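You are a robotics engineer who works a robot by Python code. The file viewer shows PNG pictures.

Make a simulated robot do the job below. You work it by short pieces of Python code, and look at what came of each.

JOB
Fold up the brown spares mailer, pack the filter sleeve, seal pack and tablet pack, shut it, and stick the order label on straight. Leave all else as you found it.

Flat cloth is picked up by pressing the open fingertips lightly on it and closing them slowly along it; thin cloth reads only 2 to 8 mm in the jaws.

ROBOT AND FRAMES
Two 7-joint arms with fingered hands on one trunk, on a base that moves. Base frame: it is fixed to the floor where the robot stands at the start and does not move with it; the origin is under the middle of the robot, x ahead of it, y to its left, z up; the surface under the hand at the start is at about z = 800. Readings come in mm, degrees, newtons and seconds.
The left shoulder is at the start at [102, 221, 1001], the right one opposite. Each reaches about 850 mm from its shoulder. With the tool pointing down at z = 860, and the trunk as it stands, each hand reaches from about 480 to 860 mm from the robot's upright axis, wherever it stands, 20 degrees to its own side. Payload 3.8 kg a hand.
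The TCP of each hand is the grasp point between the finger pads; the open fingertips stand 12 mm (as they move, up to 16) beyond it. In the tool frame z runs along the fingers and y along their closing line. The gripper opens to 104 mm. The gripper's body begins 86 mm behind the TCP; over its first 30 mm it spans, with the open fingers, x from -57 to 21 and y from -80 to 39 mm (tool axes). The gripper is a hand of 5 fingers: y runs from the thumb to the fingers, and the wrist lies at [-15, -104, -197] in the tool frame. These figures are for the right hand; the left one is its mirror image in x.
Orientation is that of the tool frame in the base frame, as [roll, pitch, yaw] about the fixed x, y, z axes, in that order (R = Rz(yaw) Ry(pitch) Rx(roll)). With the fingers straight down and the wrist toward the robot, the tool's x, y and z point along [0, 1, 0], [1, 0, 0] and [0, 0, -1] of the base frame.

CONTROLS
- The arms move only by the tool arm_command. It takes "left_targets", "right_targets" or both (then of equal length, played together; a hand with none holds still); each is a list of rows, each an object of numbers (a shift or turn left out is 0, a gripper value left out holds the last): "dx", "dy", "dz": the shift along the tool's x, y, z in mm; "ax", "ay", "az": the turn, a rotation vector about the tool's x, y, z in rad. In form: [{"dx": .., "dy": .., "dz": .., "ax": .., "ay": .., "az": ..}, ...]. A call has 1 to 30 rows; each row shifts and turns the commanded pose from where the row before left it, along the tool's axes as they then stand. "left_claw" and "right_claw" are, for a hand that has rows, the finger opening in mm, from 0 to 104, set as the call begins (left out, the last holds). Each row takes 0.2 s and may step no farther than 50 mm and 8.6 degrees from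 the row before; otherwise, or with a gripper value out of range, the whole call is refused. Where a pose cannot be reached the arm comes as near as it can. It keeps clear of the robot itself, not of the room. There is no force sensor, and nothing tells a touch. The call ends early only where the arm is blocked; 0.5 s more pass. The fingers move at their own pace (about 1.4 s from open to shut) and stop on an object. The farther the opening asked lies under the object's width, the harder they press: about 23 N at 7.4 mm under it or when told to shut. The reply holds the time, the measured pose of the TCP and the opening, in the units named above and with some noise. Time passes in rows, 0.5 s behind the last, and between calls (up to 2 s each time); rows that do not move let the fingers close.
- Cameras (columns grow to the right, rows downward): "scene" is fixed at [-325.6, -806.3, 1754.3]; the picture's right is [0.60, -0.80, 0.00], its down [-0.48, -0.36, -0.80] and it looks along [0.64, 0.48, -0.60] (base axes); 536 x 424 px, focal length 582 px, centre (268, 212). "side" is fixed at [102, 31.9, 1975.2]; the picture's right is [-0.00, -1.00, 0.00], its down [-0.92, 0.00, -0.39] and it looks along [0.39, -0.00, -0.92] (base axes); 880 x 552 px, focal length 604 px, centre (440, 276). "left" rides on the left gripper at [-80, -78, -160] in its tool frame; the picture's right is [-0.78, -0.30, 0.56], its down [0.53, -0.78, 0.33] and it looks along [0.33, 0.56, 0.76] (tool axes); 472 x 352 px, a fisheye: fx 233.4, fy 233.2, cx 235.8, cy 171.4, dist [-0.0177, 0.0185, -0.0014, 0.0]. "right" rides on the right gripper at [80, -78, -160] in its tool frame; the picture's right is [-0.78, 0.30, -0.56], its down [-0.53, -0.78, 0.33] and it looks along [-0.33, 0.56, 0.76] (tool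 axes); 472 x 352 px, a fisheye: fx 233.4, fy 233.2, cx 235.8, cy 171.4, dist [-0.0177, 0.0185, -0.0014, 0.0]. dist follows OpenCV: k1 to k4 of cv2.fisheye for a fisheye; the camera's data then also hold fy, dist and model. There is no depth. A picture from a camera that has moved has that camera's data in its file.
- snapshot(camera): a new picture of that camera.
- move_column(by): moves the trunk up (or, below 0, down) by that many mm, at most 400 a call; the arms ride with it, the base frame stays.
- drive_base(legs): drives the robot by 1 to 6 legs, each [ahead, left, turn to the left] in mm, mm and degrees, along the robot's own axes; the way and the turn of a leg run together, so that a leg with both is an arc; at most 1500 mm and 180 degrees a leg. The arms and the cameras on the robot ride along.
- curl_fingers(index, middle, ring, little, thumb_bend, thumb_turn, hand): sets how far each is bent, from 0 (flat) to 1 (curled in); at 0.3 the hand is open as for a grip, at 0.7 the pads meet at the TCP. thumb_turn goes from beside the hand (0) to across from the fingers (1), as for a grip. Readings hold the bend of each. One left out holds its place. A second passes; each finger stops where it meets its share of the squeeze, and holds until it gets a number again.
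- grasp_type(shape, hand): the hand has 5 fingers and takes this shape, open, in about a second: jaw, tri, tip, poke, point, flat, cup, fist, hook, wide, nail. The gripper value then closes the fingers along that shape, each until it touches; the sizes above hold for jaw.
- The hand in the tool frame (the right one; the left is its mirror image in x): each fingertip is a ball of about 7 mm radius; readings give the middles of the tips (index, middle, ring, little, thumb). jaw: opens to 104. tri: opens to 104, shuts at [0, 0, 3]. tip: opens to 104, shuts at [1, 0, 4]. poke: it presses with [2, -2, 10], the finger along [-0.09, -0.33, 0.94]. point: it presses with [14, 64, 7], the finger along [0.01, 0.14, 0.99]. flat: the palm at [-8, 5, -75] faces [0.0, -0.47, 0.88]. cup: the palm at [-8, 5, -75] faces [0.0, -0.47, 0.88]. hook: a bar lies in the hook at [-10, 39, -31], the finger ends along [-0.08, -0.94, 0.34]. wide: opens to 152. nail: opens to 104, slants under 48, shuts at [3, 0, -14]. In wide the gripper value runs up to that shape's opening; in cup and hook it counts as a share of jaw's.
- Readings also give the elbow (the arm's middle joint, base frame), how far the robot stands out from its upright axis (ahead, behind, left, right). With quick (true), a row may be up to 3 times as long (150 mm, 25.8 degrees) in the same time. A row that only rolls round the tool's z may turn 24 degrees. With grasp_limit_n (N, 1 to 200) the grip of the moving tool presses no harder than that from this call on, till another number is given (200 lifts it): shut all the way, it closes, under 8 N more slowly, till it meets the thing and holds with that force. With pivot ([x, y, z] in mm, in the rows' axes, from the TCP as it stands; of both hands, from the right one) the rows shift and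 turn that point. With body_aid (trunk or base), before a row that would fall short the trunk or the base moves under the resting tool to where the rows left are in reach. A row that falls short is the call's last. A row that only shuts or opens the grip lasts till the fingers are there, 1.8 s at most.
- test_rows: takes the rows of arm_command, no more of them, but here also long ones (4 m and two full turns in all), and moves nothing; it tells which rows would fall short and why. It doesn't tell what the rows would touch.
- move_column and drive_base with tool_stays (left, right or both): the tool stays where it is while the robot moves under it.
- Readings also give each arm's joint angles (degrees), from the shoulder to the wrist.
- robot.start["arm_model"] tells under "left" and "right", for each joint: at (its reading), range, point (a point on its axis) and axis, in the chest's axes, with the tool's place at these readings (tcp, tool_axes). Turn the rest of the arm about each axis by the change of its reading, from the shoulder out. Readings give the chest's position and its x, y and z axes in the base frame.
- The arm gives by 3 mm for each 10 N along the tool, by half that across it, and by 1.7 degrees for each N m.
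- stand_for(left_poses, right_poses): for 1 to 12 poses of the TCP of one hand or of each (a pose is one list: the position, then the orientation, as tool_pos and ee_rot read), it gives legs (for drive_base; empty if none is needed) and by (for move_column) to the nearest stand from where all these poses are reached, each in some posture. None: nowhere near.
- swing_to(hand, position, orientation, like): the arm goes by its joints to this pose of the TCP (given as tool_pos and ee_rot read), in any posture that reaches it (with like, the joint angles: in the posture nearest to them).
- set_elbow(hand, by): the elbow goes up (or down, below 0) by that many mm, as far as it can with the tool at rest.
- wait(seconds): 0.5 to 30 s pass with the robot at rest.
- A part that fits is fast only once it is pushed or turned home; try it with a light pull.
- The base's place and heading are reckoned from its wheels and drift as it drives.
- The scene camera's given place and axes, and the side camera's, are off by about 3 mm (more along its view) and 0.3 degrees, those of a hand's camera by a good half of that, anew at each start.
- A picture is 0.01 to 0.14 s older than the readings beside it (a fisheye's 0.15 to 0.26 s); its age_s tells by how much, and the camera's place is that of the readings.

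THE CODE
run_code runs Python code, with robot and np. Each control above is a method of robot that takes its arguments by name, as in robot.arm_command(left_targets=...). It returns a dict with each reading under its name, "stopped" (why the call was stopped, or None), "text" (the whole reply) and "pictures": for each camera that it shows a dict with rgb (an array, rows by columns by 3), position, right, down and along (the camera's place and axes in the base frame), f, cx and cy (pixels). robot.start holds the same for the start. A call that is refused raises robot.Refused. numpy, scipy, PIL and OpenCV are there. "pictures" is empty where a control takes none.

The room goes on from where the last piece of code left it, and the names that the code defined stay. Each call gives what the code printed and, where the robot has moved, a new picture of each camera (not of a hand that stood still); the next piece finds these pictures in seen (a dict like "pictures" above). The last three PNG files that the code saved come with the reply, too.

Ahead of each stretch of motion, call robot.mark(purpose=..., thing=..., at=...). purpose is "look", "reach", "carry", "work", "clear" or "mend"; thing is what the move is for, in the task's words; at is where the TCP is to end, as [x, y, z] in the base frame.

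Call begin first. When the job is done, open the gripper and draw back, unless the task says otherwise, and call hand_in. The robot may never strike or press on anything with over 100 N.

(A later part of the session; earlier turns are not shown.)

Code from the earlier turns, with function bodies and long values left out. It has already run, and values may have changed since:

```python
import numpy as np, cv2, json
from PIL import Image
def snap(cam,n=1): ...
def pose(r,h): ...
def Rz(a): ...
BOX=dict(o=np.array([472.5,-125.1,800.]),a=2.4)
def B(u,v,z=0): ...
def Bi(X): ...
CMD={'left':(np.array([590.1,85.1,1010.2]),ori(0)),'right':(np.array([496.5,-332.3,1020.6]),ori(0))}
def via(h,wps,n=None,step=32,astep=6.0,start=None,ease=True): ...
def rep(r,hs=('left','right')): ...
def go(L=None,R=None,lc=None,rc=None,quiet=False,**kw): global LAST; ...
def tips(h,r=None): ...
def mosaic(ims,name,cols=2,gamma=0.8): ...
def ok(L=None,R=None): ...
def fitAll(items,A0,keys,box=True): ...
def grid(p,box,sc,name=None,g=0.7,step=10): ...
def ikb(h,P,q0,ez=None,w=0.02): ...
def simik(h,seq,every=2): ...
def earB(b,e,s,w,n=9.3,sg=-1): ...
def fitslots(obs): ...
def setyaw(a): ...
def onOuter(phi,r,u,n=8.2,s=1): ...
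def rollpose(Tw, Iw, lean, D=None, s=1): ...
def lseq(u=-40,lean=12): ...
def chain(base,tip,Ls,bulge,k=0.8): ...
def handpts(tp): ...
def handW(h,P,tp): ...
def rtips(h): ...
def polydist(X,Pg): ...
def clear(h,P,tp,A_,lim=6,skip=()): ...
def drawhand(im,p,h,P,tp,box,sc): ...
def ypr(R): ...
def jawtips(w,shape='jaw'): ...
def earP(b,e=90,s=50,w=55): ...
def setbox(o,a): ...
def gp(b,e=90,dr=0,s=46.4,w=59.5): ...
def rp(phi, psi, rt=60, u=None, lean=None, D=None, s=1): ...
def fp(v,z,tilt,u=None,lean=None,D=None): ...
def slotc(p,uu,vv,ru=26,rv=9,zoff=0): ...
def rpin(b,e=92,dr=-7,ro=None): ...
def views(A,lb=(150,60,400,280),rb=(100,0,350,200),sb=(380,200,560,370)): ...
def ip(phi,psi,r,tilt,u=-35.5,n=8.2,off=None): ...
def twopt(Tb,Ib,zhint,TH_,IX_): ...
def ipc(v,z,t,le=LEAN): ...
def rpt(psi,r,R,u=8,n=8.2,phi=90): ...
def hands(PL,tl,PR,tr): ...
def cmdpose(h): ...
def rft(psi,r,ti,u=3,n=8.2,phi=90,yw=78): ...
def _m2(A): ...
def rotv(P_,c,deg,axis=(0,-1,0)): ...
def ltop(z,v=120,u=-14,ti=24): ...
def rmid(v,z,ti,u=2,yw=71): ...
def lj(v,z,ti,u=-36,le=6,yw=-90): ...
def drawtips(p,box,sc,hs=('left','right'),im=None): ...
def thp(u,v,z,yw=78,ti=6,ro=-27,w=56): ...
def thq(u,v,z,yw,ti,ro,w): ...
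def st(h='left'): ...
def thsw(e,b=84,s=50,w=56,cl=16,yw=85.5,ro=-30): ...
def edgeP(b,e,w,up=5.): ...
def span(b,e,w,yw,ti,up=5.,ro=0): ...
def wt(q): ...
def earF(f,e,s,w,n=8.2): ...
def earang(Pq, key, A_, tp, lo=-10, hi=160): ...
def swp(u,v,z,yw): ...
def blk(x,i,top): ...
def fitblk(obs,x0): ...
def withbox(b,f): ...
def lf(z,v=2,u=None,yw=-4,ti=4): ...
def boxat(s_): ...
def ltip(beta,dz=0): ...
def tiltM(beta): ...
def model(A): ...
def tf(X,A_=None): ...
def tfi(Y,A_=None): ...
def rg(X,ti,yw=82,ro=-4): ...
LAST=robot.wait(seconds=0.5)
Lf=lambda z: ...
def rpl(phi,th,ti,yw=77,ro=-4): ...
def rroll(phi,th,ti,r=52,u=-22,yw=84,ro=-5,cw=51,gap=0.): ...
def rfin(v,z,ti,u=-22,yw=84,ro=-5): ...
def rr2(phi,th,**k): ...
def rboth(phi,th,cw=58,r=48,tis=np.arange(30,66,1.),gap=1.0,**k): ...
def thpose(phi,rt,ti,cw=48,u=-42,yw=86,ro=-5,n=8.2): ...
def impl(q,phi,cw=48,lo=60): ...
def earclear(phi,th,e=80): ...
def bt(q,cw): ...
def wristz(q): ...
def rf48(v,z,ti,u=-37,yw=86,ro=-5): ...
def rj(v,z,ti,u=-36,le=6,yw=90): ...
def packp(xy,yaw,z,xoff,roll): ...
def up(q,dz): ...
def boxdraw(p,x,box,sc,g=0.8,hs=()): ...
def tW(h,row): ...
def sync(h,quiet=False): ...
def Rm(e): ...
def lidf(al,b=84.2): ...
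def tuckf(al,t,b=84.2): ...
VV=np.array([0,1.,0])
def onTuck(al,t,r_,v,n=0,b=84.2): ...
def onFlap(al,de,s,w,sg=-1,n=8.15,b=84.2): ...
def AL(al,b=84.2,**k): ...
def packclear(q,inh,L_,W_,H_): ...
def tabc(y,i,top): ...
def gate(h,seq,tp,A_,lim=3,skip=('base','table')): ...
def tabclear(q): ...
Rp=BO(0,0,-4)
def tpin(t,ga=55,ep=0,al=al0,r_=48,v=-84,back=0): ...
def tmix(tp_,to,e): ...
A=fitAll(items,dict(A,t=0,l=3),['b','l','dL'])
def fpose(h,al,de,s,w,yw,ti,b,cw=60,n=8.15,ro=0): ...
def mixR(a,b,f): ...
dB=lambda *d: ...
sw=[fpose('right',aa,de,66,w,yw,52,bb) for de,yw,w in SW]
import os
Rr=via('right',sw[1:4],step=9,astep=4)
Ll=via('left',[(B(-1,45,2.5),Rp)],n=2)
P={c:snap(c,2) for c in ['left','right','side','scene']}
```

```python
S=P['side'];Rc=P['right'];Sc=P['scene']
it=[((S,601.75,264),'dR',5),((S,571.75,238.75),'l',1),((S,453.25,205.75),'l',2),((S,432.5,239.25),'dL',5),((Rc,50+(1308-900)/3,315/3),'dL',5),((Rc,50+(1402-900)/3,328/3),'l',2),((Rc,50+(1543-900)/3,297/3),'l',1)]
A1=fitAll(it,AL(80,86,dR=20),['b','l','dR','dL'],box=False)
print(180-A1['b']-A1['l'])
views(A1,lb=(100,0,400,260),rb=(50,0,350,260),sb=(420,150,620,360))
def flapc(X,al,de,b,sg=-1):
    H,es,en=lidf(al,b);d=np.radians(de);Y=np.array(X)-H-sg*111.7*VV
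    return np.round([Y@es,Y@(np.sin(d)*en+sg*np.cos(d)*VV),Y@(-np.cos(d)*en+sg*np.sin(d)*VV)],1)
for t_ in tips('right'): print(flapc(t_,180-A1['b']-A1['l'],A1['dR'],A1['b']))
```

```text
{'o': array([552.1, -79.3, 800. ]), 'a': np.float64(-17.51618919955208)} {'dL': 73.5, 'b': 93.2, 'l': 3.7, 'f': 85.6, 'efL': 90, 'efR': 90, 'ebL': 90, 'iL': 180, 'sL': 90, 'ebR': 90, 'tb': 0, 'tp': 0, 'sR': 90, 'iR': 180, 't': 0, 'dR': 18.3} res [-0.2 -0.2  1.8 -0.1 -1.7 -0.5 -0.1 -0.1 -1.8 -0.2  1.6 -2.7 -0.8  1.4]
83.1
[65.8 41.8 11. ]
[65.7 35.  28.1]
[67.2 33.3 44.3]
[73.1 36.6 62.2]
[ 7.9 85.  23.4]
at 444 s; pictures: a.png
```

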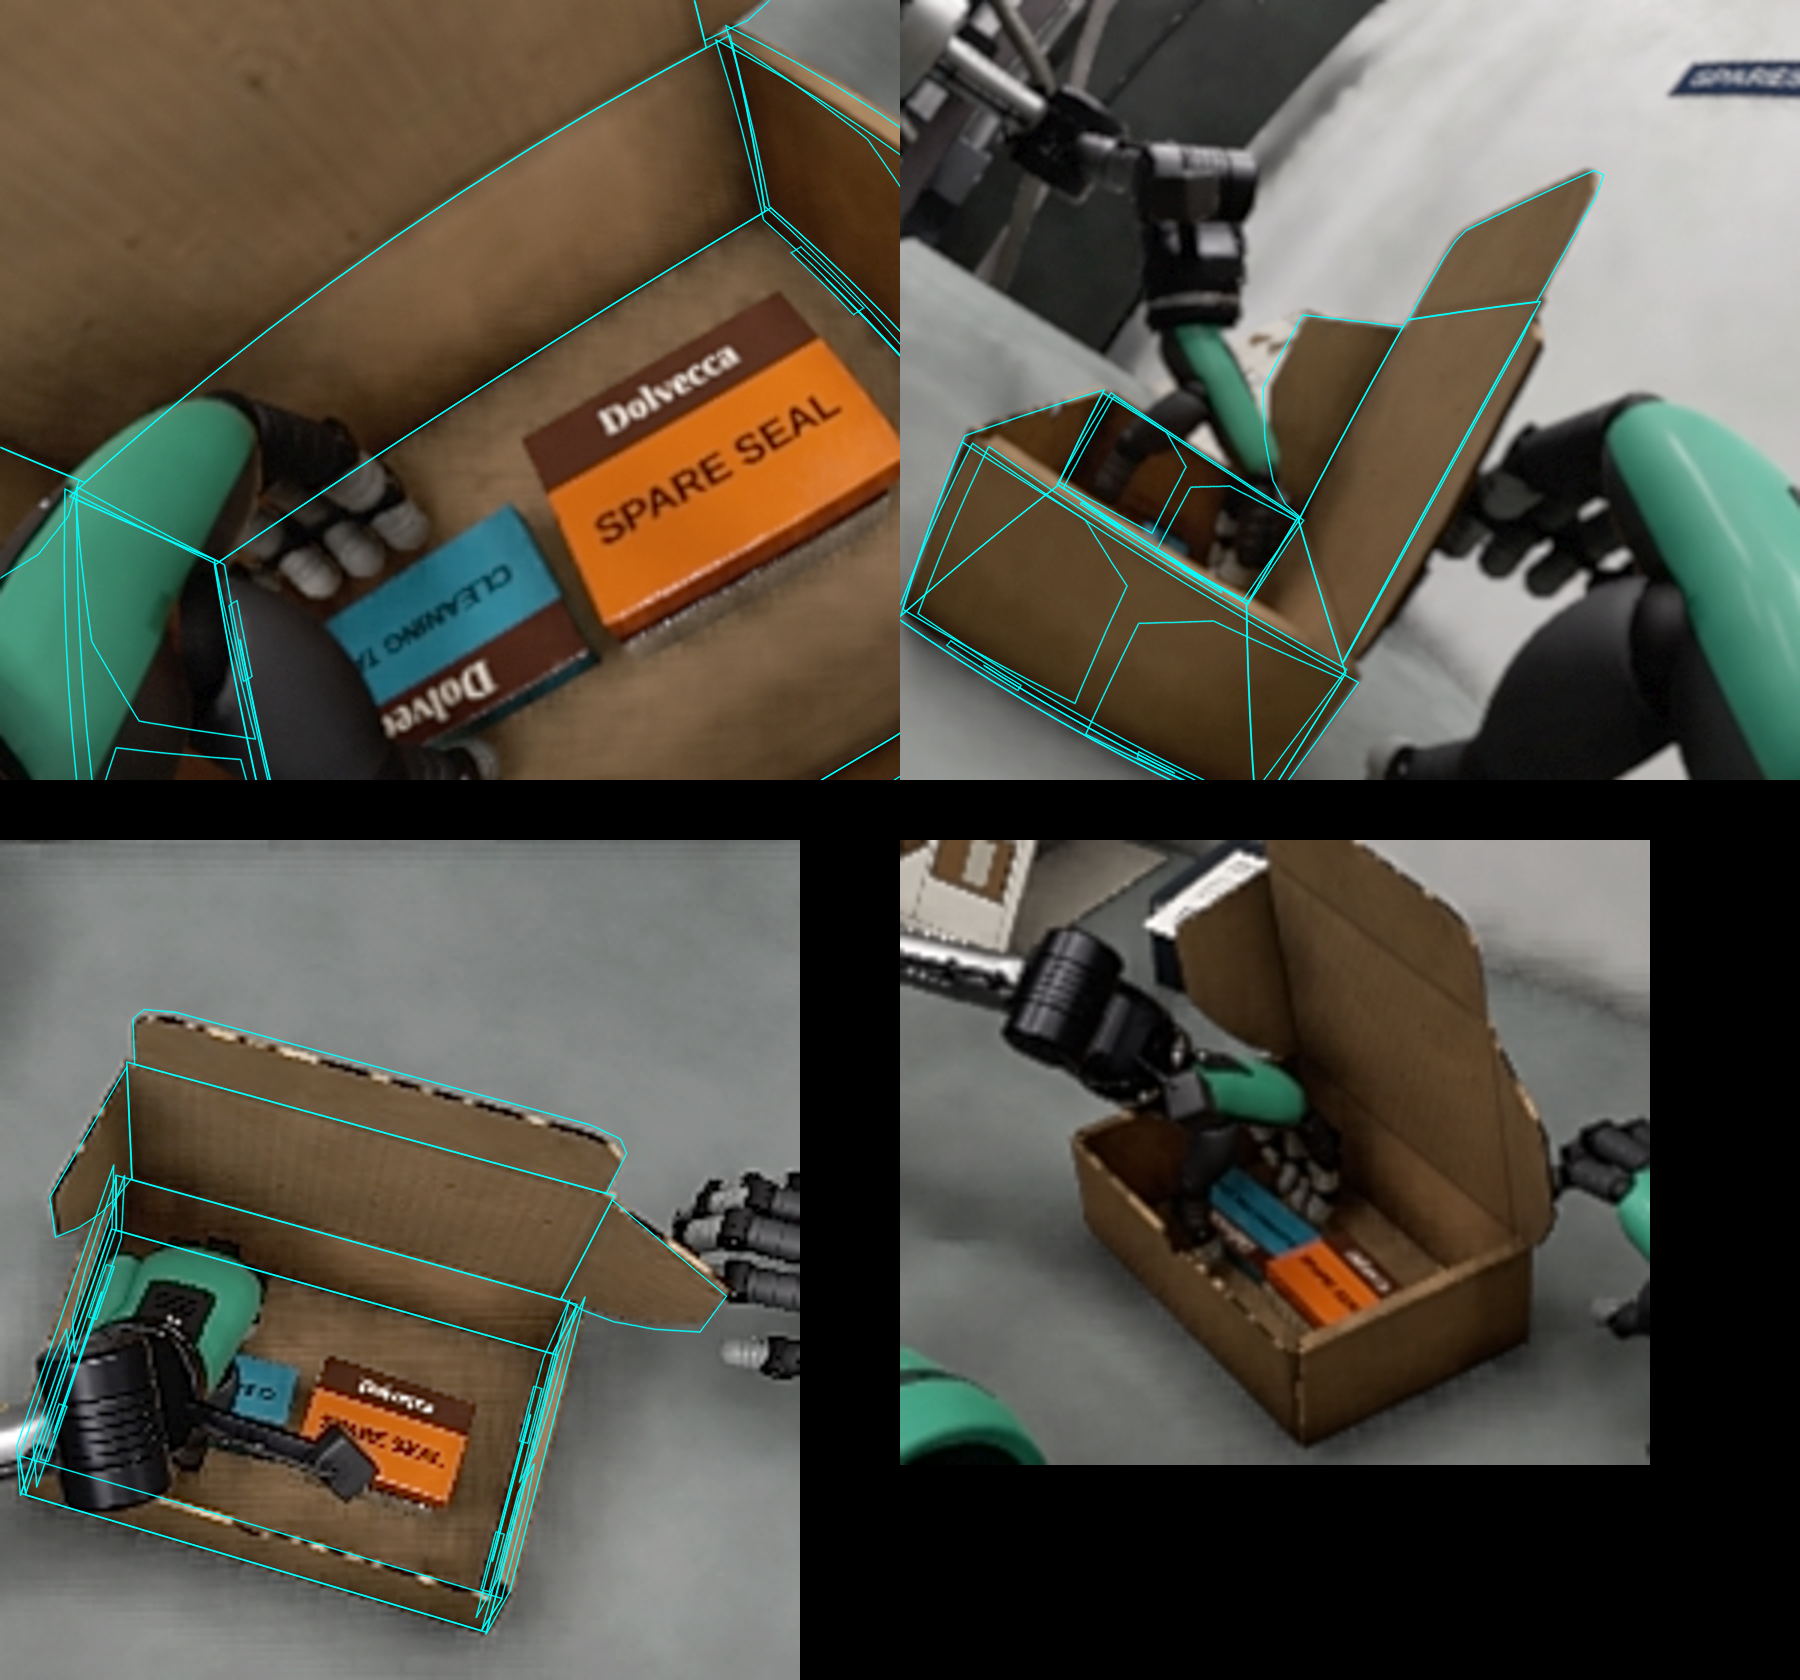

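```python
print([np.round(np.degrees(np.arctan2(*(Rz(-BOX['a'])@q[1][:,2])[[1,0]])),1) for q in sw])
for al in (83,75,68): print(al,clear('left',pose(LAST,'left'),rtips('left'),AL(al,92,dR=60),20,skip=('base',))[:5])
b2=92.
sw2=[fpose('right',83,de,66,w,yw,52,b2,n=n) for de,w,yw,n in [(35,41.5,92,10),(50,40.5,91,9.5),(65,39.5,88,9),(80,38.5,85,8.5),(92,38,82,8.2),(102,38,80,8.2)]]
for q in sw2: print(Bi(q[0]).round(1),wristz(q))
Rr=via('right',sw2[:3],step=9,astep=4);print(len(Rr),ok(None,via('right',sw2,step=9,astep=4)))
for q,de in zip(sw2,(35,50,65,80,92,102)): print(de,clear('right',q,rtips('right'),AL(83,92,dR=de),10)[:4],hands(pose(LAST,'left'),rtips('left'),q,rtips('right')))
```

```text
[np.float64(92.0), np.float64(92.0), np.float64(91.0), np.float64(88.0), np.float64(85.0), np.float64(81.0), np.float64(77.0)]
83 [(6.3, 'table', 'miT'), (13.5, 'iL', 'li1'), (14.4, 'iL', 'li2'), (17.5, 'iL', 'liT'), (18.6, 'ebL', 'li1')]
75 [(6.3, 'table', 'miT'), (13.5, 'iL', 'li1'), (14.4, 'iL', 'li2'), (17.5, 'iL', 'liT'), (18.6, 'ebL', 'li1')]
68 [(6.3, 'table', 'miT'), (13.5, 'iL', 'li1'), (14.4, 'iL', 'li2'), (17.2, 'dL', 'palm'), (17.5, 'iL', 'liT')]
[  59.8 -176.7  110. ] [  82. -395.  149.]
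[  50.1 -170.4  108.9] [  69. -389.  148.]
[  41.7 -162.2  108. ] [  49. -382.  147.]
[  36.  -152.7  107.5] [  32. -372.  147.]
[  32.8 -144.6  107.3] [  17. -364.  147.]
[  31.3 -138.   107.2] [   8. -356.  147.]
5 True
35 [(2.1, 'dR', 'ixT'), (9.6, 'dR', 'ix2')] 162.0
50 [(2.0, 'dR', 'ixT')] 152.0
65 [(1.8, 'dR', 'ixT'), (8.5, 'dR', 'miT')] 141.0
80 [(1.6, 'dR', 'ixT'), (4.6, 'dR', 'miT')] 131.0
92 [(1.5, 'dR', 'ixT'), (1.5, 'dR', 'miT'), (6.1, 'dR', 'riT'), (6.9, 'l', 'riT')] 124.0
102 [(-0.9, 'dR', 'miT'), (1.4, 'dR', 'riT'), (1.6, 'dR', 'ixT'), (2.3, 'l', 'riT')] 119.0
at 444 s; pictures: scene, side
```

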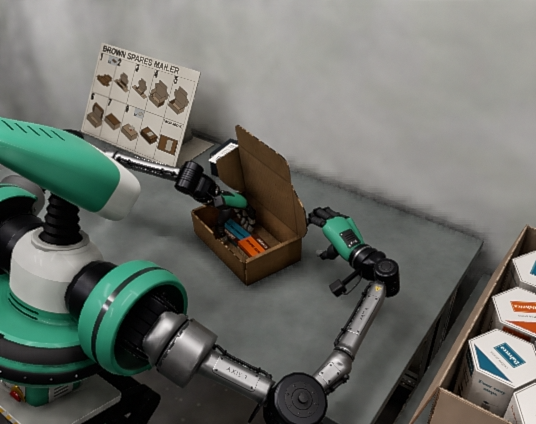

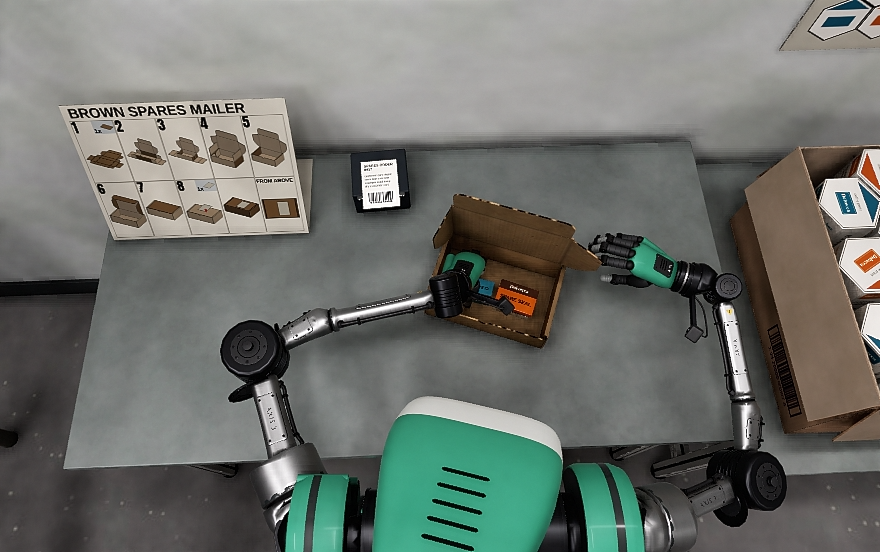

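```python
r=go(None,Rr)
st('right')
P={c:snap(c,2) for c in ['left','right','side','scene']}
views(AL(83,92,dR=65),lb=(100,0,400,260),rb=(50,0,350,260),sb=(420,150,620,360))
```

```text
t 445.7 stopped: None
  right box [  42.4 -163.3  109.4] err [ 0.3 -1.2  1.4] rot err [ 0.2  0.2 -0.3] w 59.7 q [ 35  69 -10  97 -26  60 101] elb [ 160 -491  908]
right idx [  38.2 -136.3  136.5] mid [  55.  -138.   136.4] ring [  70.6 -141.5  139.8] th [  41.4 -184.    76.8] bend [0.46, 0.47, 0.47, 0.47, 0.47, 1.0]
at 446 s; pictures: scene, right, side, a.png
```

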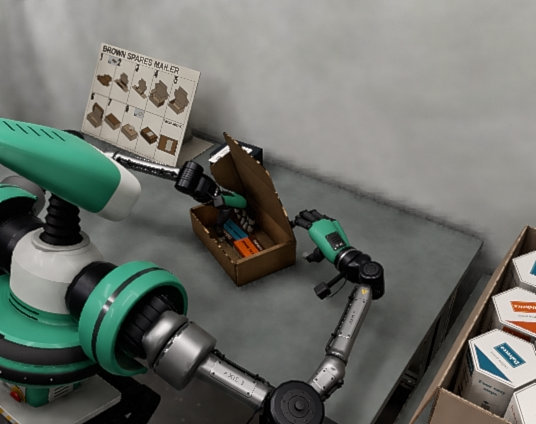

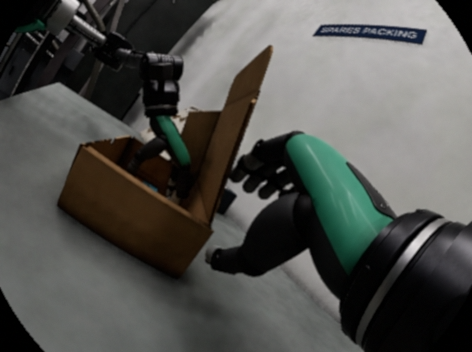

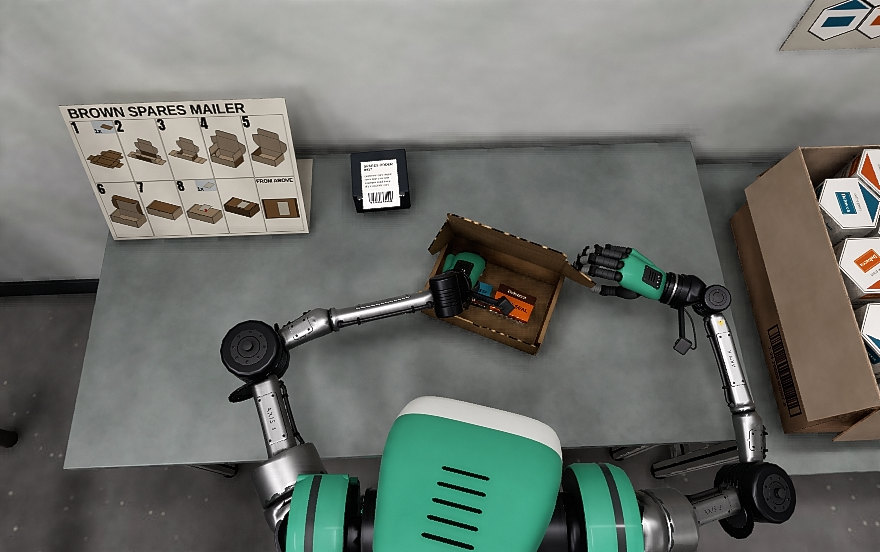

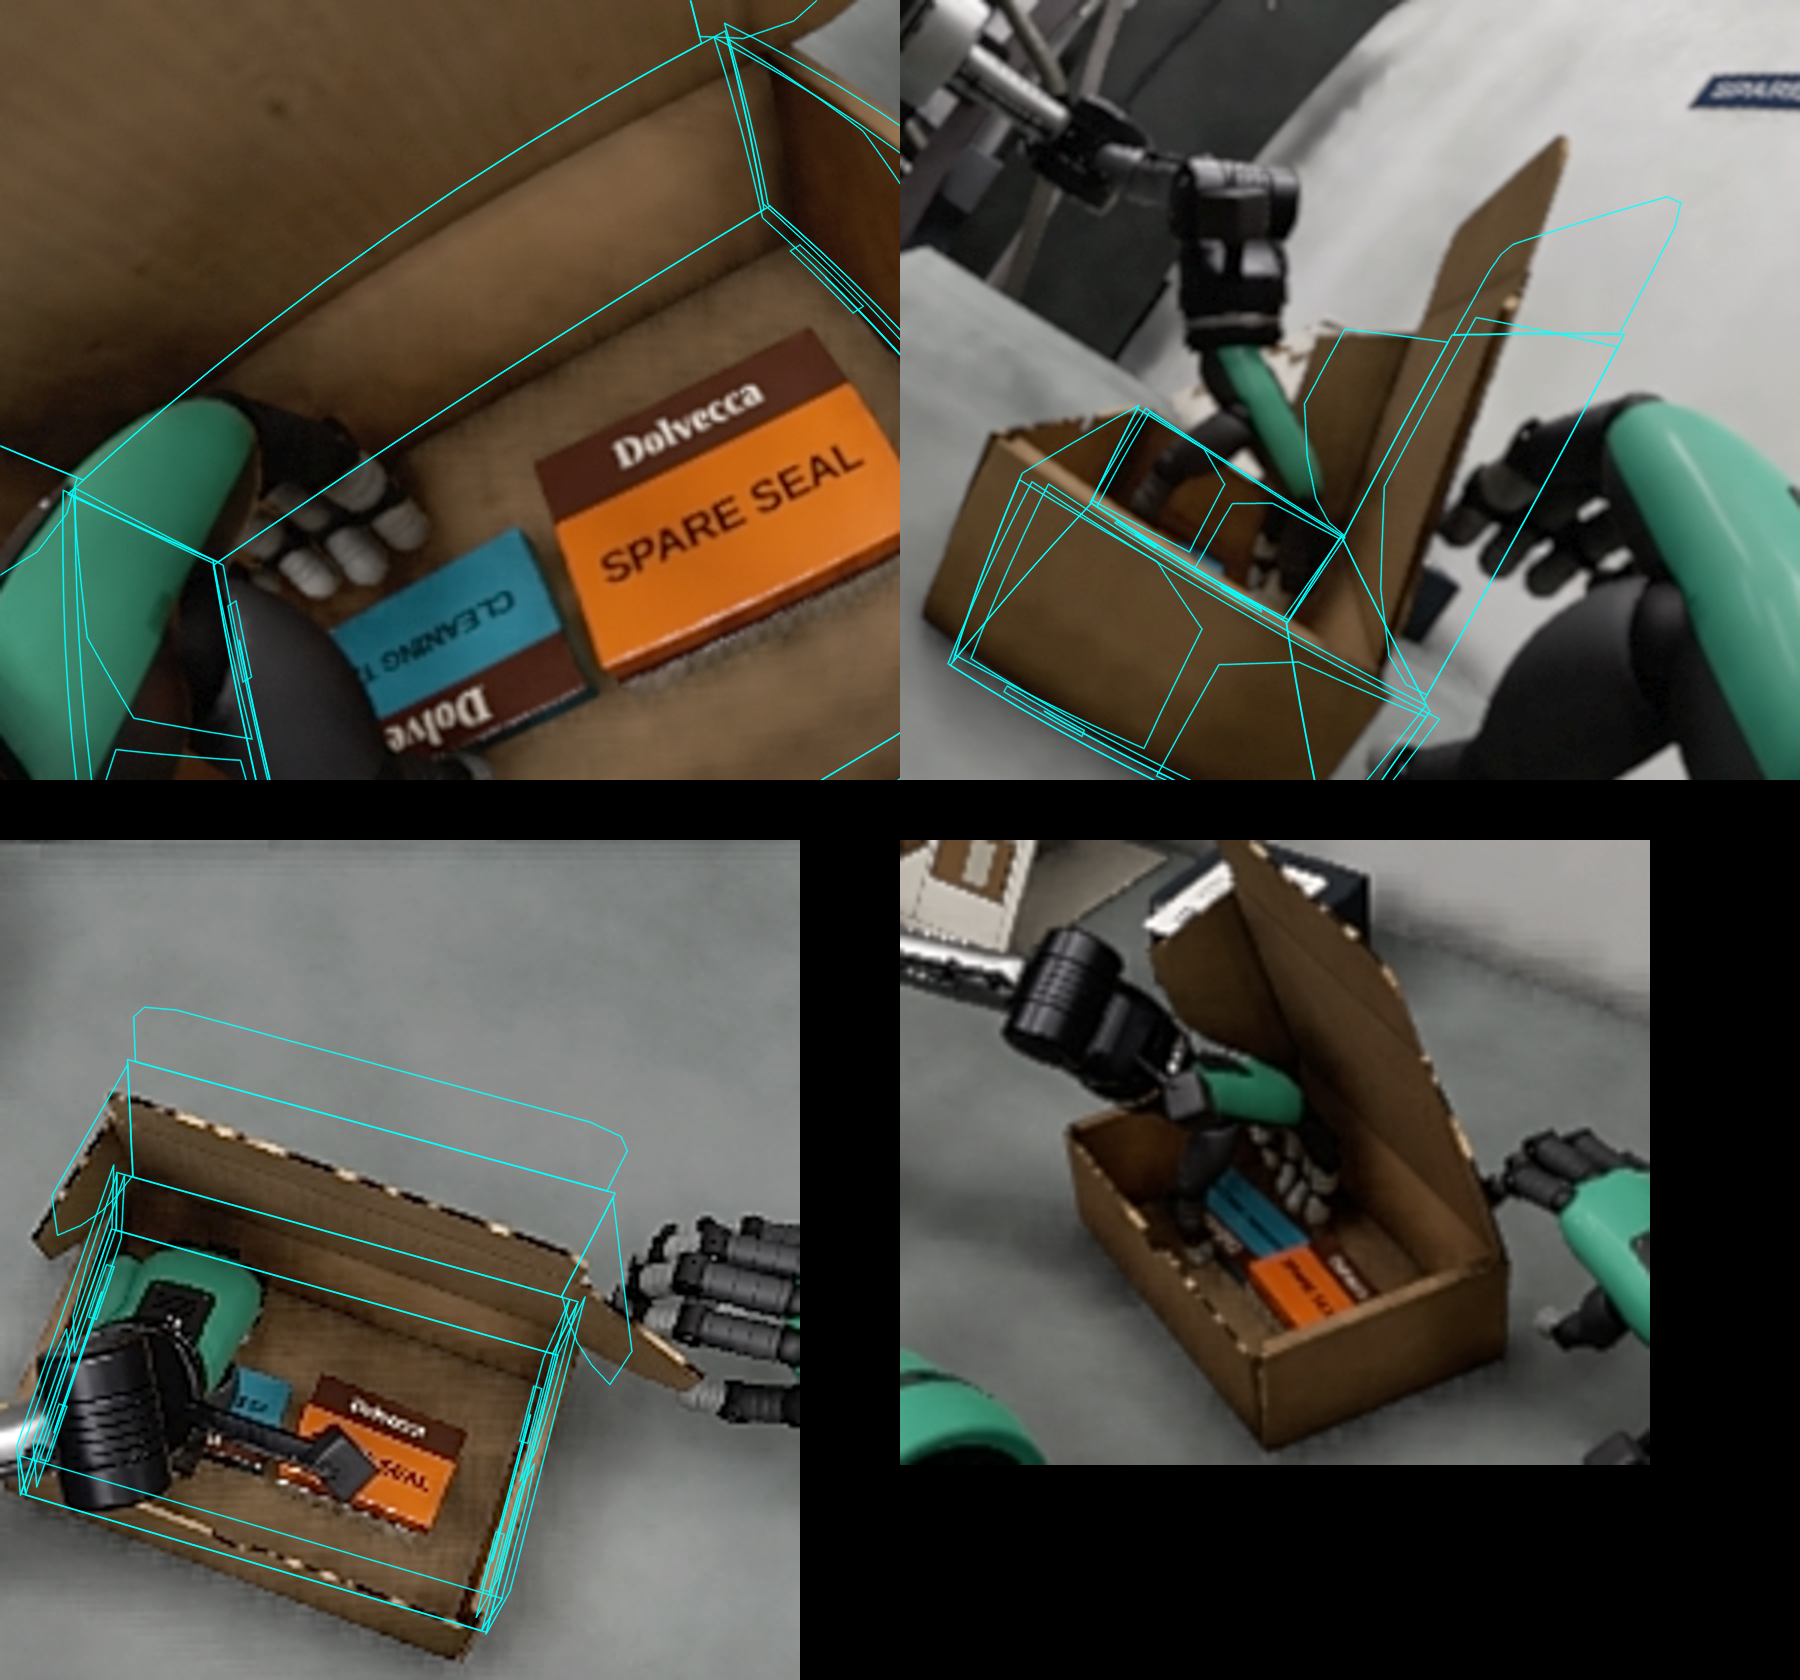

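```python
S=P['side'];Rc=P['right'];Sc=P['scene'];Lc=P['left']
mosaic([grid(S,(415,195,615,365),5,step=10),grid(Rc,(40,30,300,290),3.5,step=20),grid(Sc,(180,120,330,295),5,step=10),grid(Lc,(120,0,420,260),3.3,step=20)],'a.png',gamma=1.0)
```

```text
at 446 s; pictures: a.png
```

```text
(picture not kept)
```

```python
print(model(A)['sR'].round(1))
it=[((S,535.5,354.5),'sR',0),((S,535.5,346.3),'f',1),((S,428.3,249),'dL',5),((S,448,220.5),'l',2),((S,595.5,284),'dR',5),((S,566.5,260.5),'l',1),
((Rc,57.5,204),'sR',0),((Rc,189,112.3),'dL',5),((Rc,223,110.5),'l',2),((Rc,259.5,91),'l',1),((Sc,238.5,286.5),'sR',0),((Sc,190.5,209),'f',2)]
A1=fitAll(it,AL(75,92,dR=20),['b','l','dR','dL','f'])
al=180-A1['b']-A1['l'];print(al)
views(A1,lb=(100,0,400,260),rb=(50,20,350,280),sb=(410,170,610,370))
for t_ in tips('right'): print(flapc(t_,al,A1['dR'],A1['b']))
st('left');rep(LAST)
```

```text
[[ -80.  -123.     0. ]
 [ -80.  -123.    73.5]
 [  80.  -123.    73.5]
 [  80.  -123.     0. ]]
{'o': array([547.4, -73.8, 800. ]), 'a': np.float64(-22.578795594425113)} {'dL': 74.7, 'b': 90.1, 'l': 17.9, 'f': 84.5, 'efL': 90, 'efR': 90, 'ebL': 90, 'iL': 180, 'sL': 90, 'ebR': 90, 'tb': 0, 'tp': 0, 'sR': 90, 'iR': 180, 't': 0, 'dR': 15.7} res [-1.6 -0.   1.6  0.1  0.3 -0.8 -0.2 -3.6 -0.2 -0.1  0.4 -0.2 -0.5  4.3 -1.2  0.4  0.  -3.2 -0.5 -0.2 -0.4 -0.3 -0.3 -0.1]
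72.0
[66.8 23.5  4.8]
[61.5 19.4 20.2]
[59.8 17.  36.4]
[62.3 19.5 55.2]
[ 7.8 72.1  6.6]
left idx [41.7 37.5 11.7] mid [36.1 53.4 11.3] ring [38.  70.1 13.4] th [-39.   39.5  11.9] bend [0.46, 0.49, 0.46, 0.45, 0.45, 1.0]
t 445.7 stopped: None
  left box [ 2.8 40.4 14.9] err [ 0.8 -1.5 12.4] rot err [-0.1 -0.3  0.1] w 62.7 q [111  28 -91 106  60 -69  67] elb [ 373  333 1010]
  right box [  63.1 -162.1  109.4] err [ 0.3 -1.2  1.4] rot err [ 0.2  0.2 -0.3] w 59.7 q [ 35  69 -10  97 -26  60 101] elb [ 160 -491  908]
at 446 s; pictures: a.png
```

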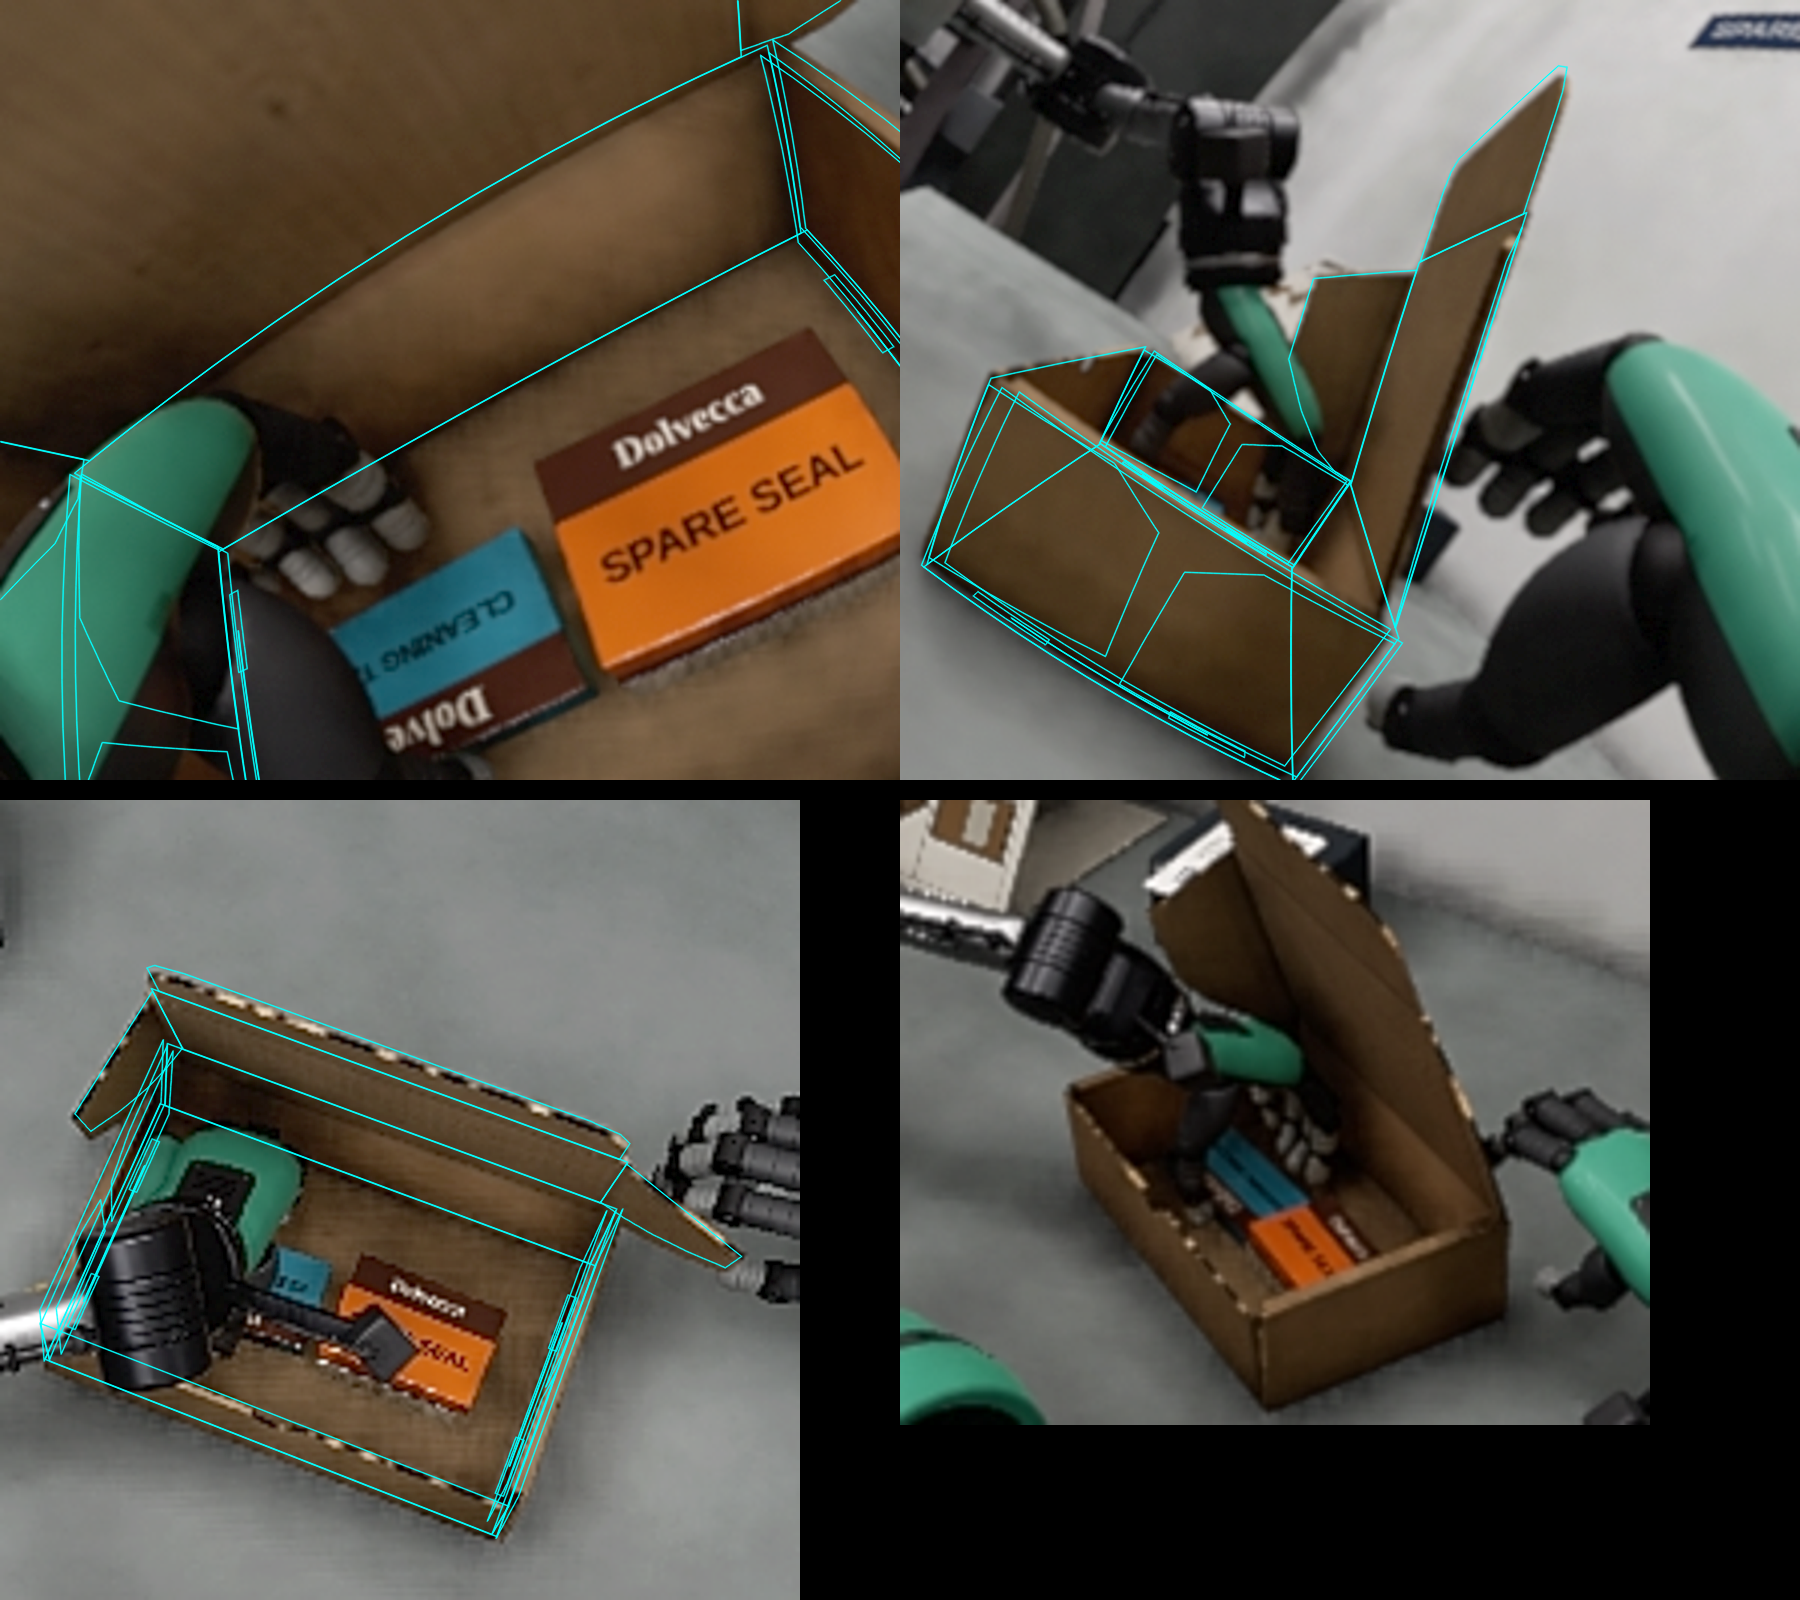

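```python
it=[((S,535.5,354.5),'sR',0),((S,535.5,346.3),'f',1),((S,428.3,249),'dL',5),((S,448,220.5),'l',2),((S,595.5,284),'dR',5),((S,566.5,260.5),'l',1),
((Rc,57.5,204),'sR',0),((Rc,177.5,277),'sR',3),((Rc,212,231.5),'sR',2),((Rc,81.5,144.5),'sR',1),((Rc,189,112.3),'dL',5),((Rc,223,110.5),'l',2),((Rc,259.5,91),'l',1),((Sc,238.5,286.5),'sR',0),((Sc,295.5,263.5),'sR',3),((Sc,190.5,209),'f',2),((Lc,351,22),'l',0)]
A1=fitAll(it,AL(75,92,dR=20),['b','l','dR','dL','f'])
al=180-A1['b']-A1['l'];print(al)
for t_ in tips('right'): print(flapc(t_,al,A1['dR'],A1['b']))
views(A1,lb=(100,0,400,260),rb=(50,20,350,280),sb=(410,170,610,370))
print(np.degrees(np.arctan2(*(Rz(-BOX['a'])@CMD['right'][1][:,2])[[1,0]])))
```

```text
{'o': array([544.3, -71.2, 800. ]), 'a': np.float64(-23.06249027169118)} {'dL': 76.1, 'b': 90.6, 'l': 15.5, 'f': 87.6, 'efL': 90, 'efR': 90, 'ebL': 90, 'iL': 180, 'sL': 90, 'ebR': 90, 'tb': 0, 'tp': 0, 'sR': 90, 'iR': 180, 't': 0, 'dR': 14.2} res [-3.3  1.8  0.5  0.1  0.3 -1.1 -0.5 -4.6 -0.3 -0.2 -0.1 -0.2 -3.1  1.2  0.4  3.3  1.4  0.4 -0.6  1.7 -0.7 -1.   0.8 -3.4 -0.7 -1.7 -2.6 -0.  -1.7  0.2 -0.2
 -0.7 -0.7 -0.2]
73.9
[65.1 23.5  7.4]
[60.4 19.5 23.1]
[59.2 17.5 39.4]
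[62.3 20.4 58.1]
[ 5.6 71.5 10.2]
93.5463010721391
at 446 s; pictures: a.png
```

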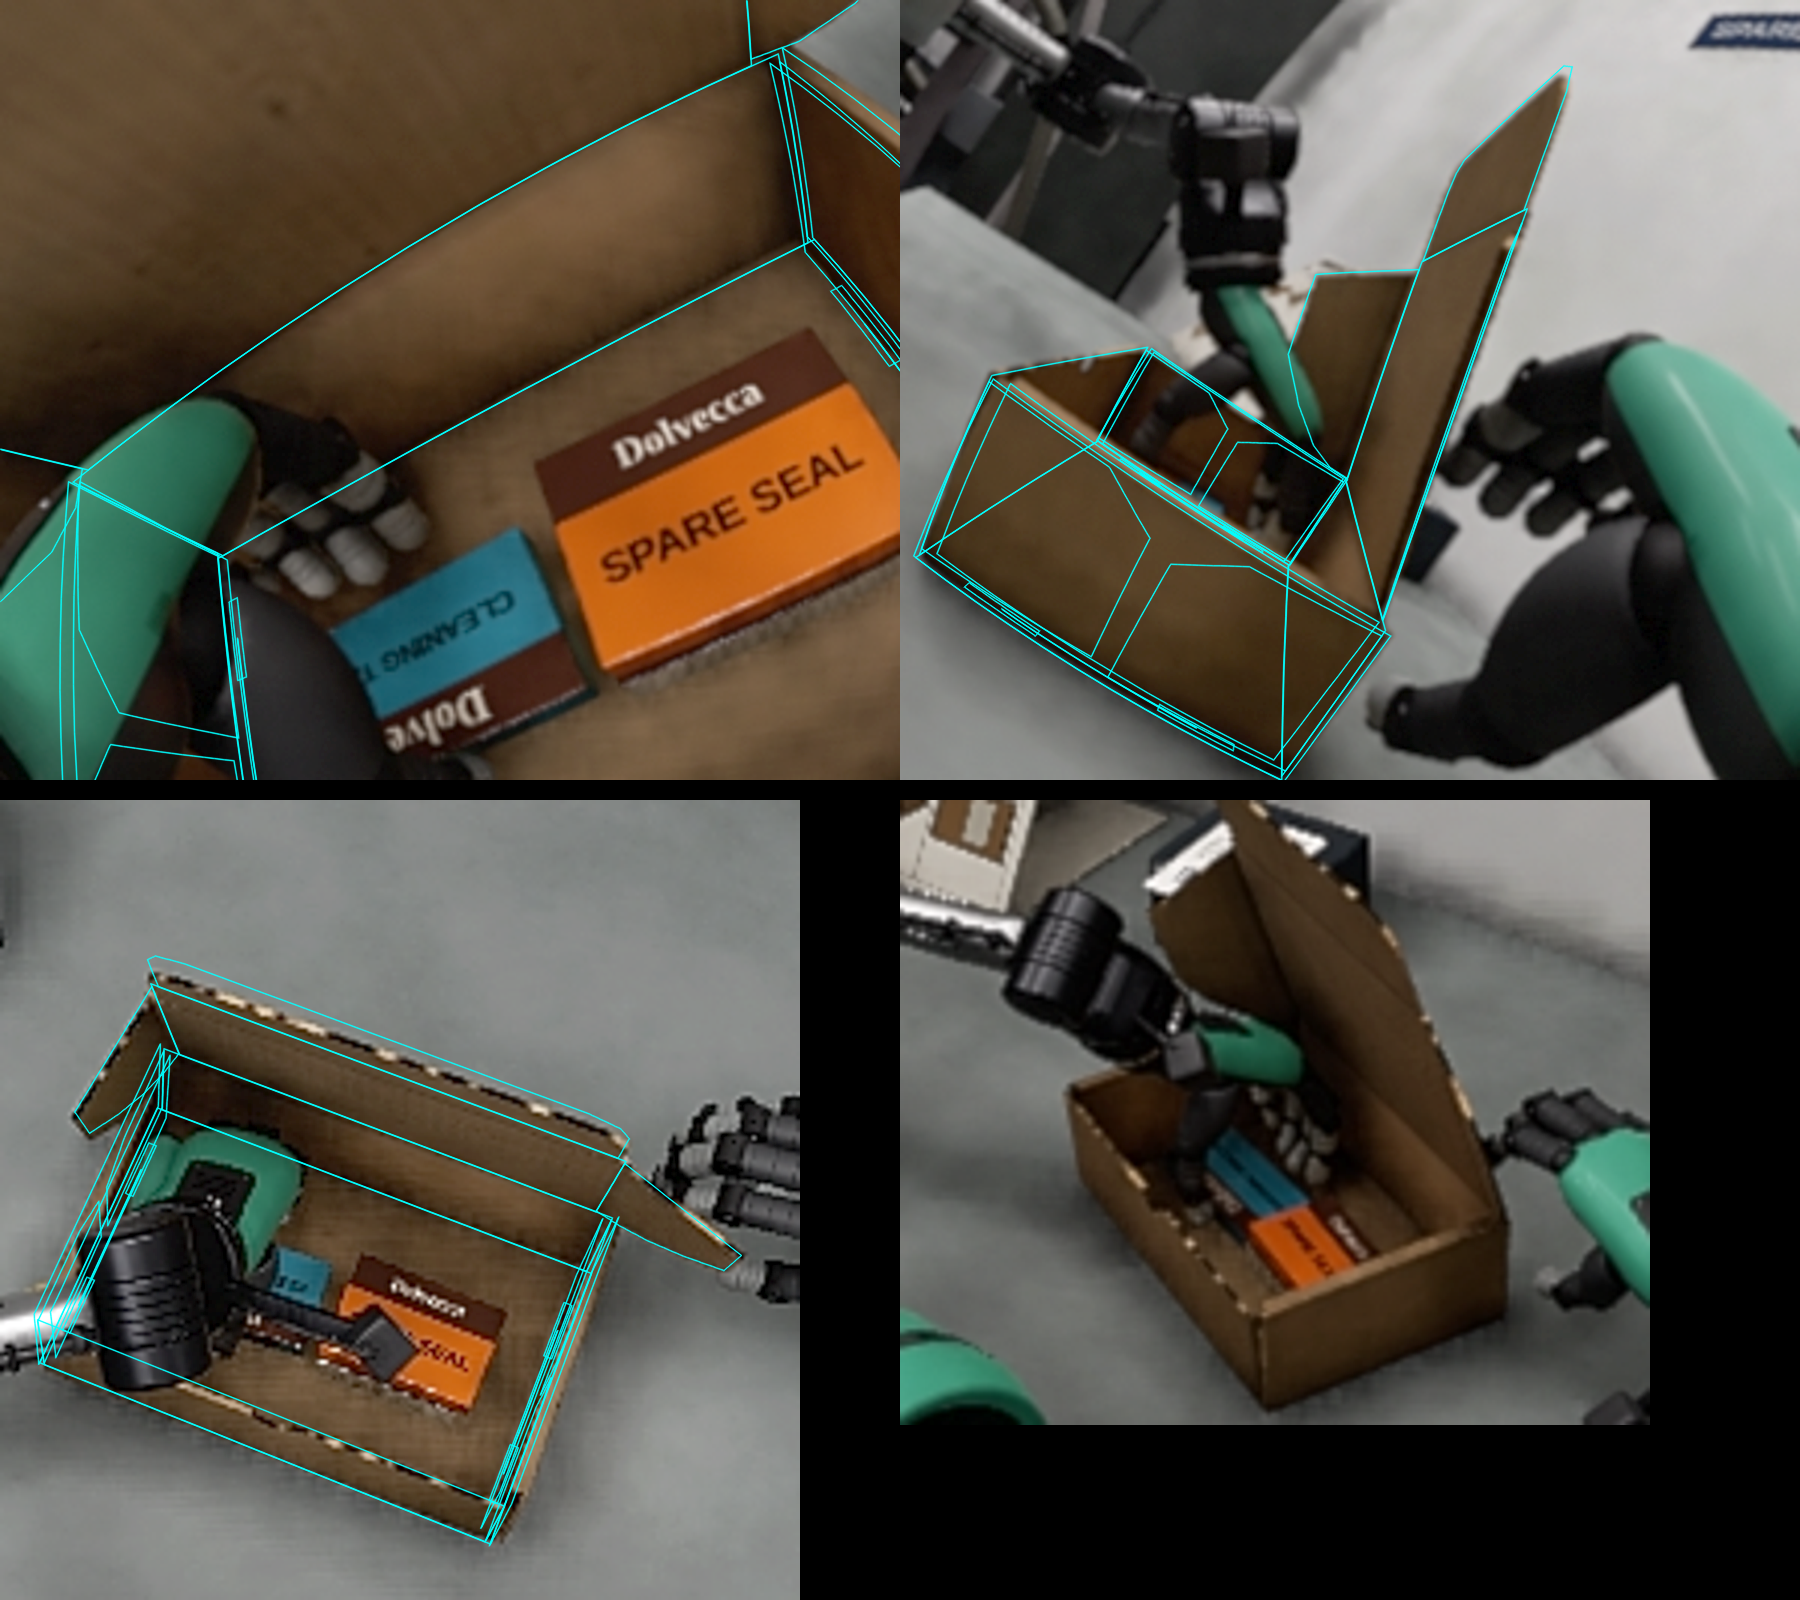

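```python
A2=fitAll(it,dict(A1,tb=1,tp=-1),['b','l','dR','dL','f','tb','tp'])
views(A2,lb=(100,0,400,260),rb=(50,20,350,280),sb=(410,170,610,370))
```

```text
{'o': array([543.4, -71.4, 800. ]), 'a': np.float64(-22.833821496270478)} {'dL': 75.6, 'b': 90.8, 'l': 15.9, 'f': 87.2, 'efL': 90, 'efR': 90, 'ebL': 90, 'iL': 180, 'sL': 90, 'ebR': 90, 'tb': 0.0, 'tp': 0.6, 'sR': 90, 'iR': 180, 't': 0, 'dR': 14.6} res [-2.8  1.9  1.   0.1  0.1 -0.8 -0.4 -4.2 -0.2 -0.1  0.1 -0.2 -3.2  0.1  0.2  3.3  1.8  0.6  0.1  0.6 -0.9 -1.2  0.5 -3.7 -0.5 -1.6 -2.5 -0.3 -1.7  0.3 -0.5
 -0.9 -0.6 -0.4]
at 446 s; pictures: a.png
```

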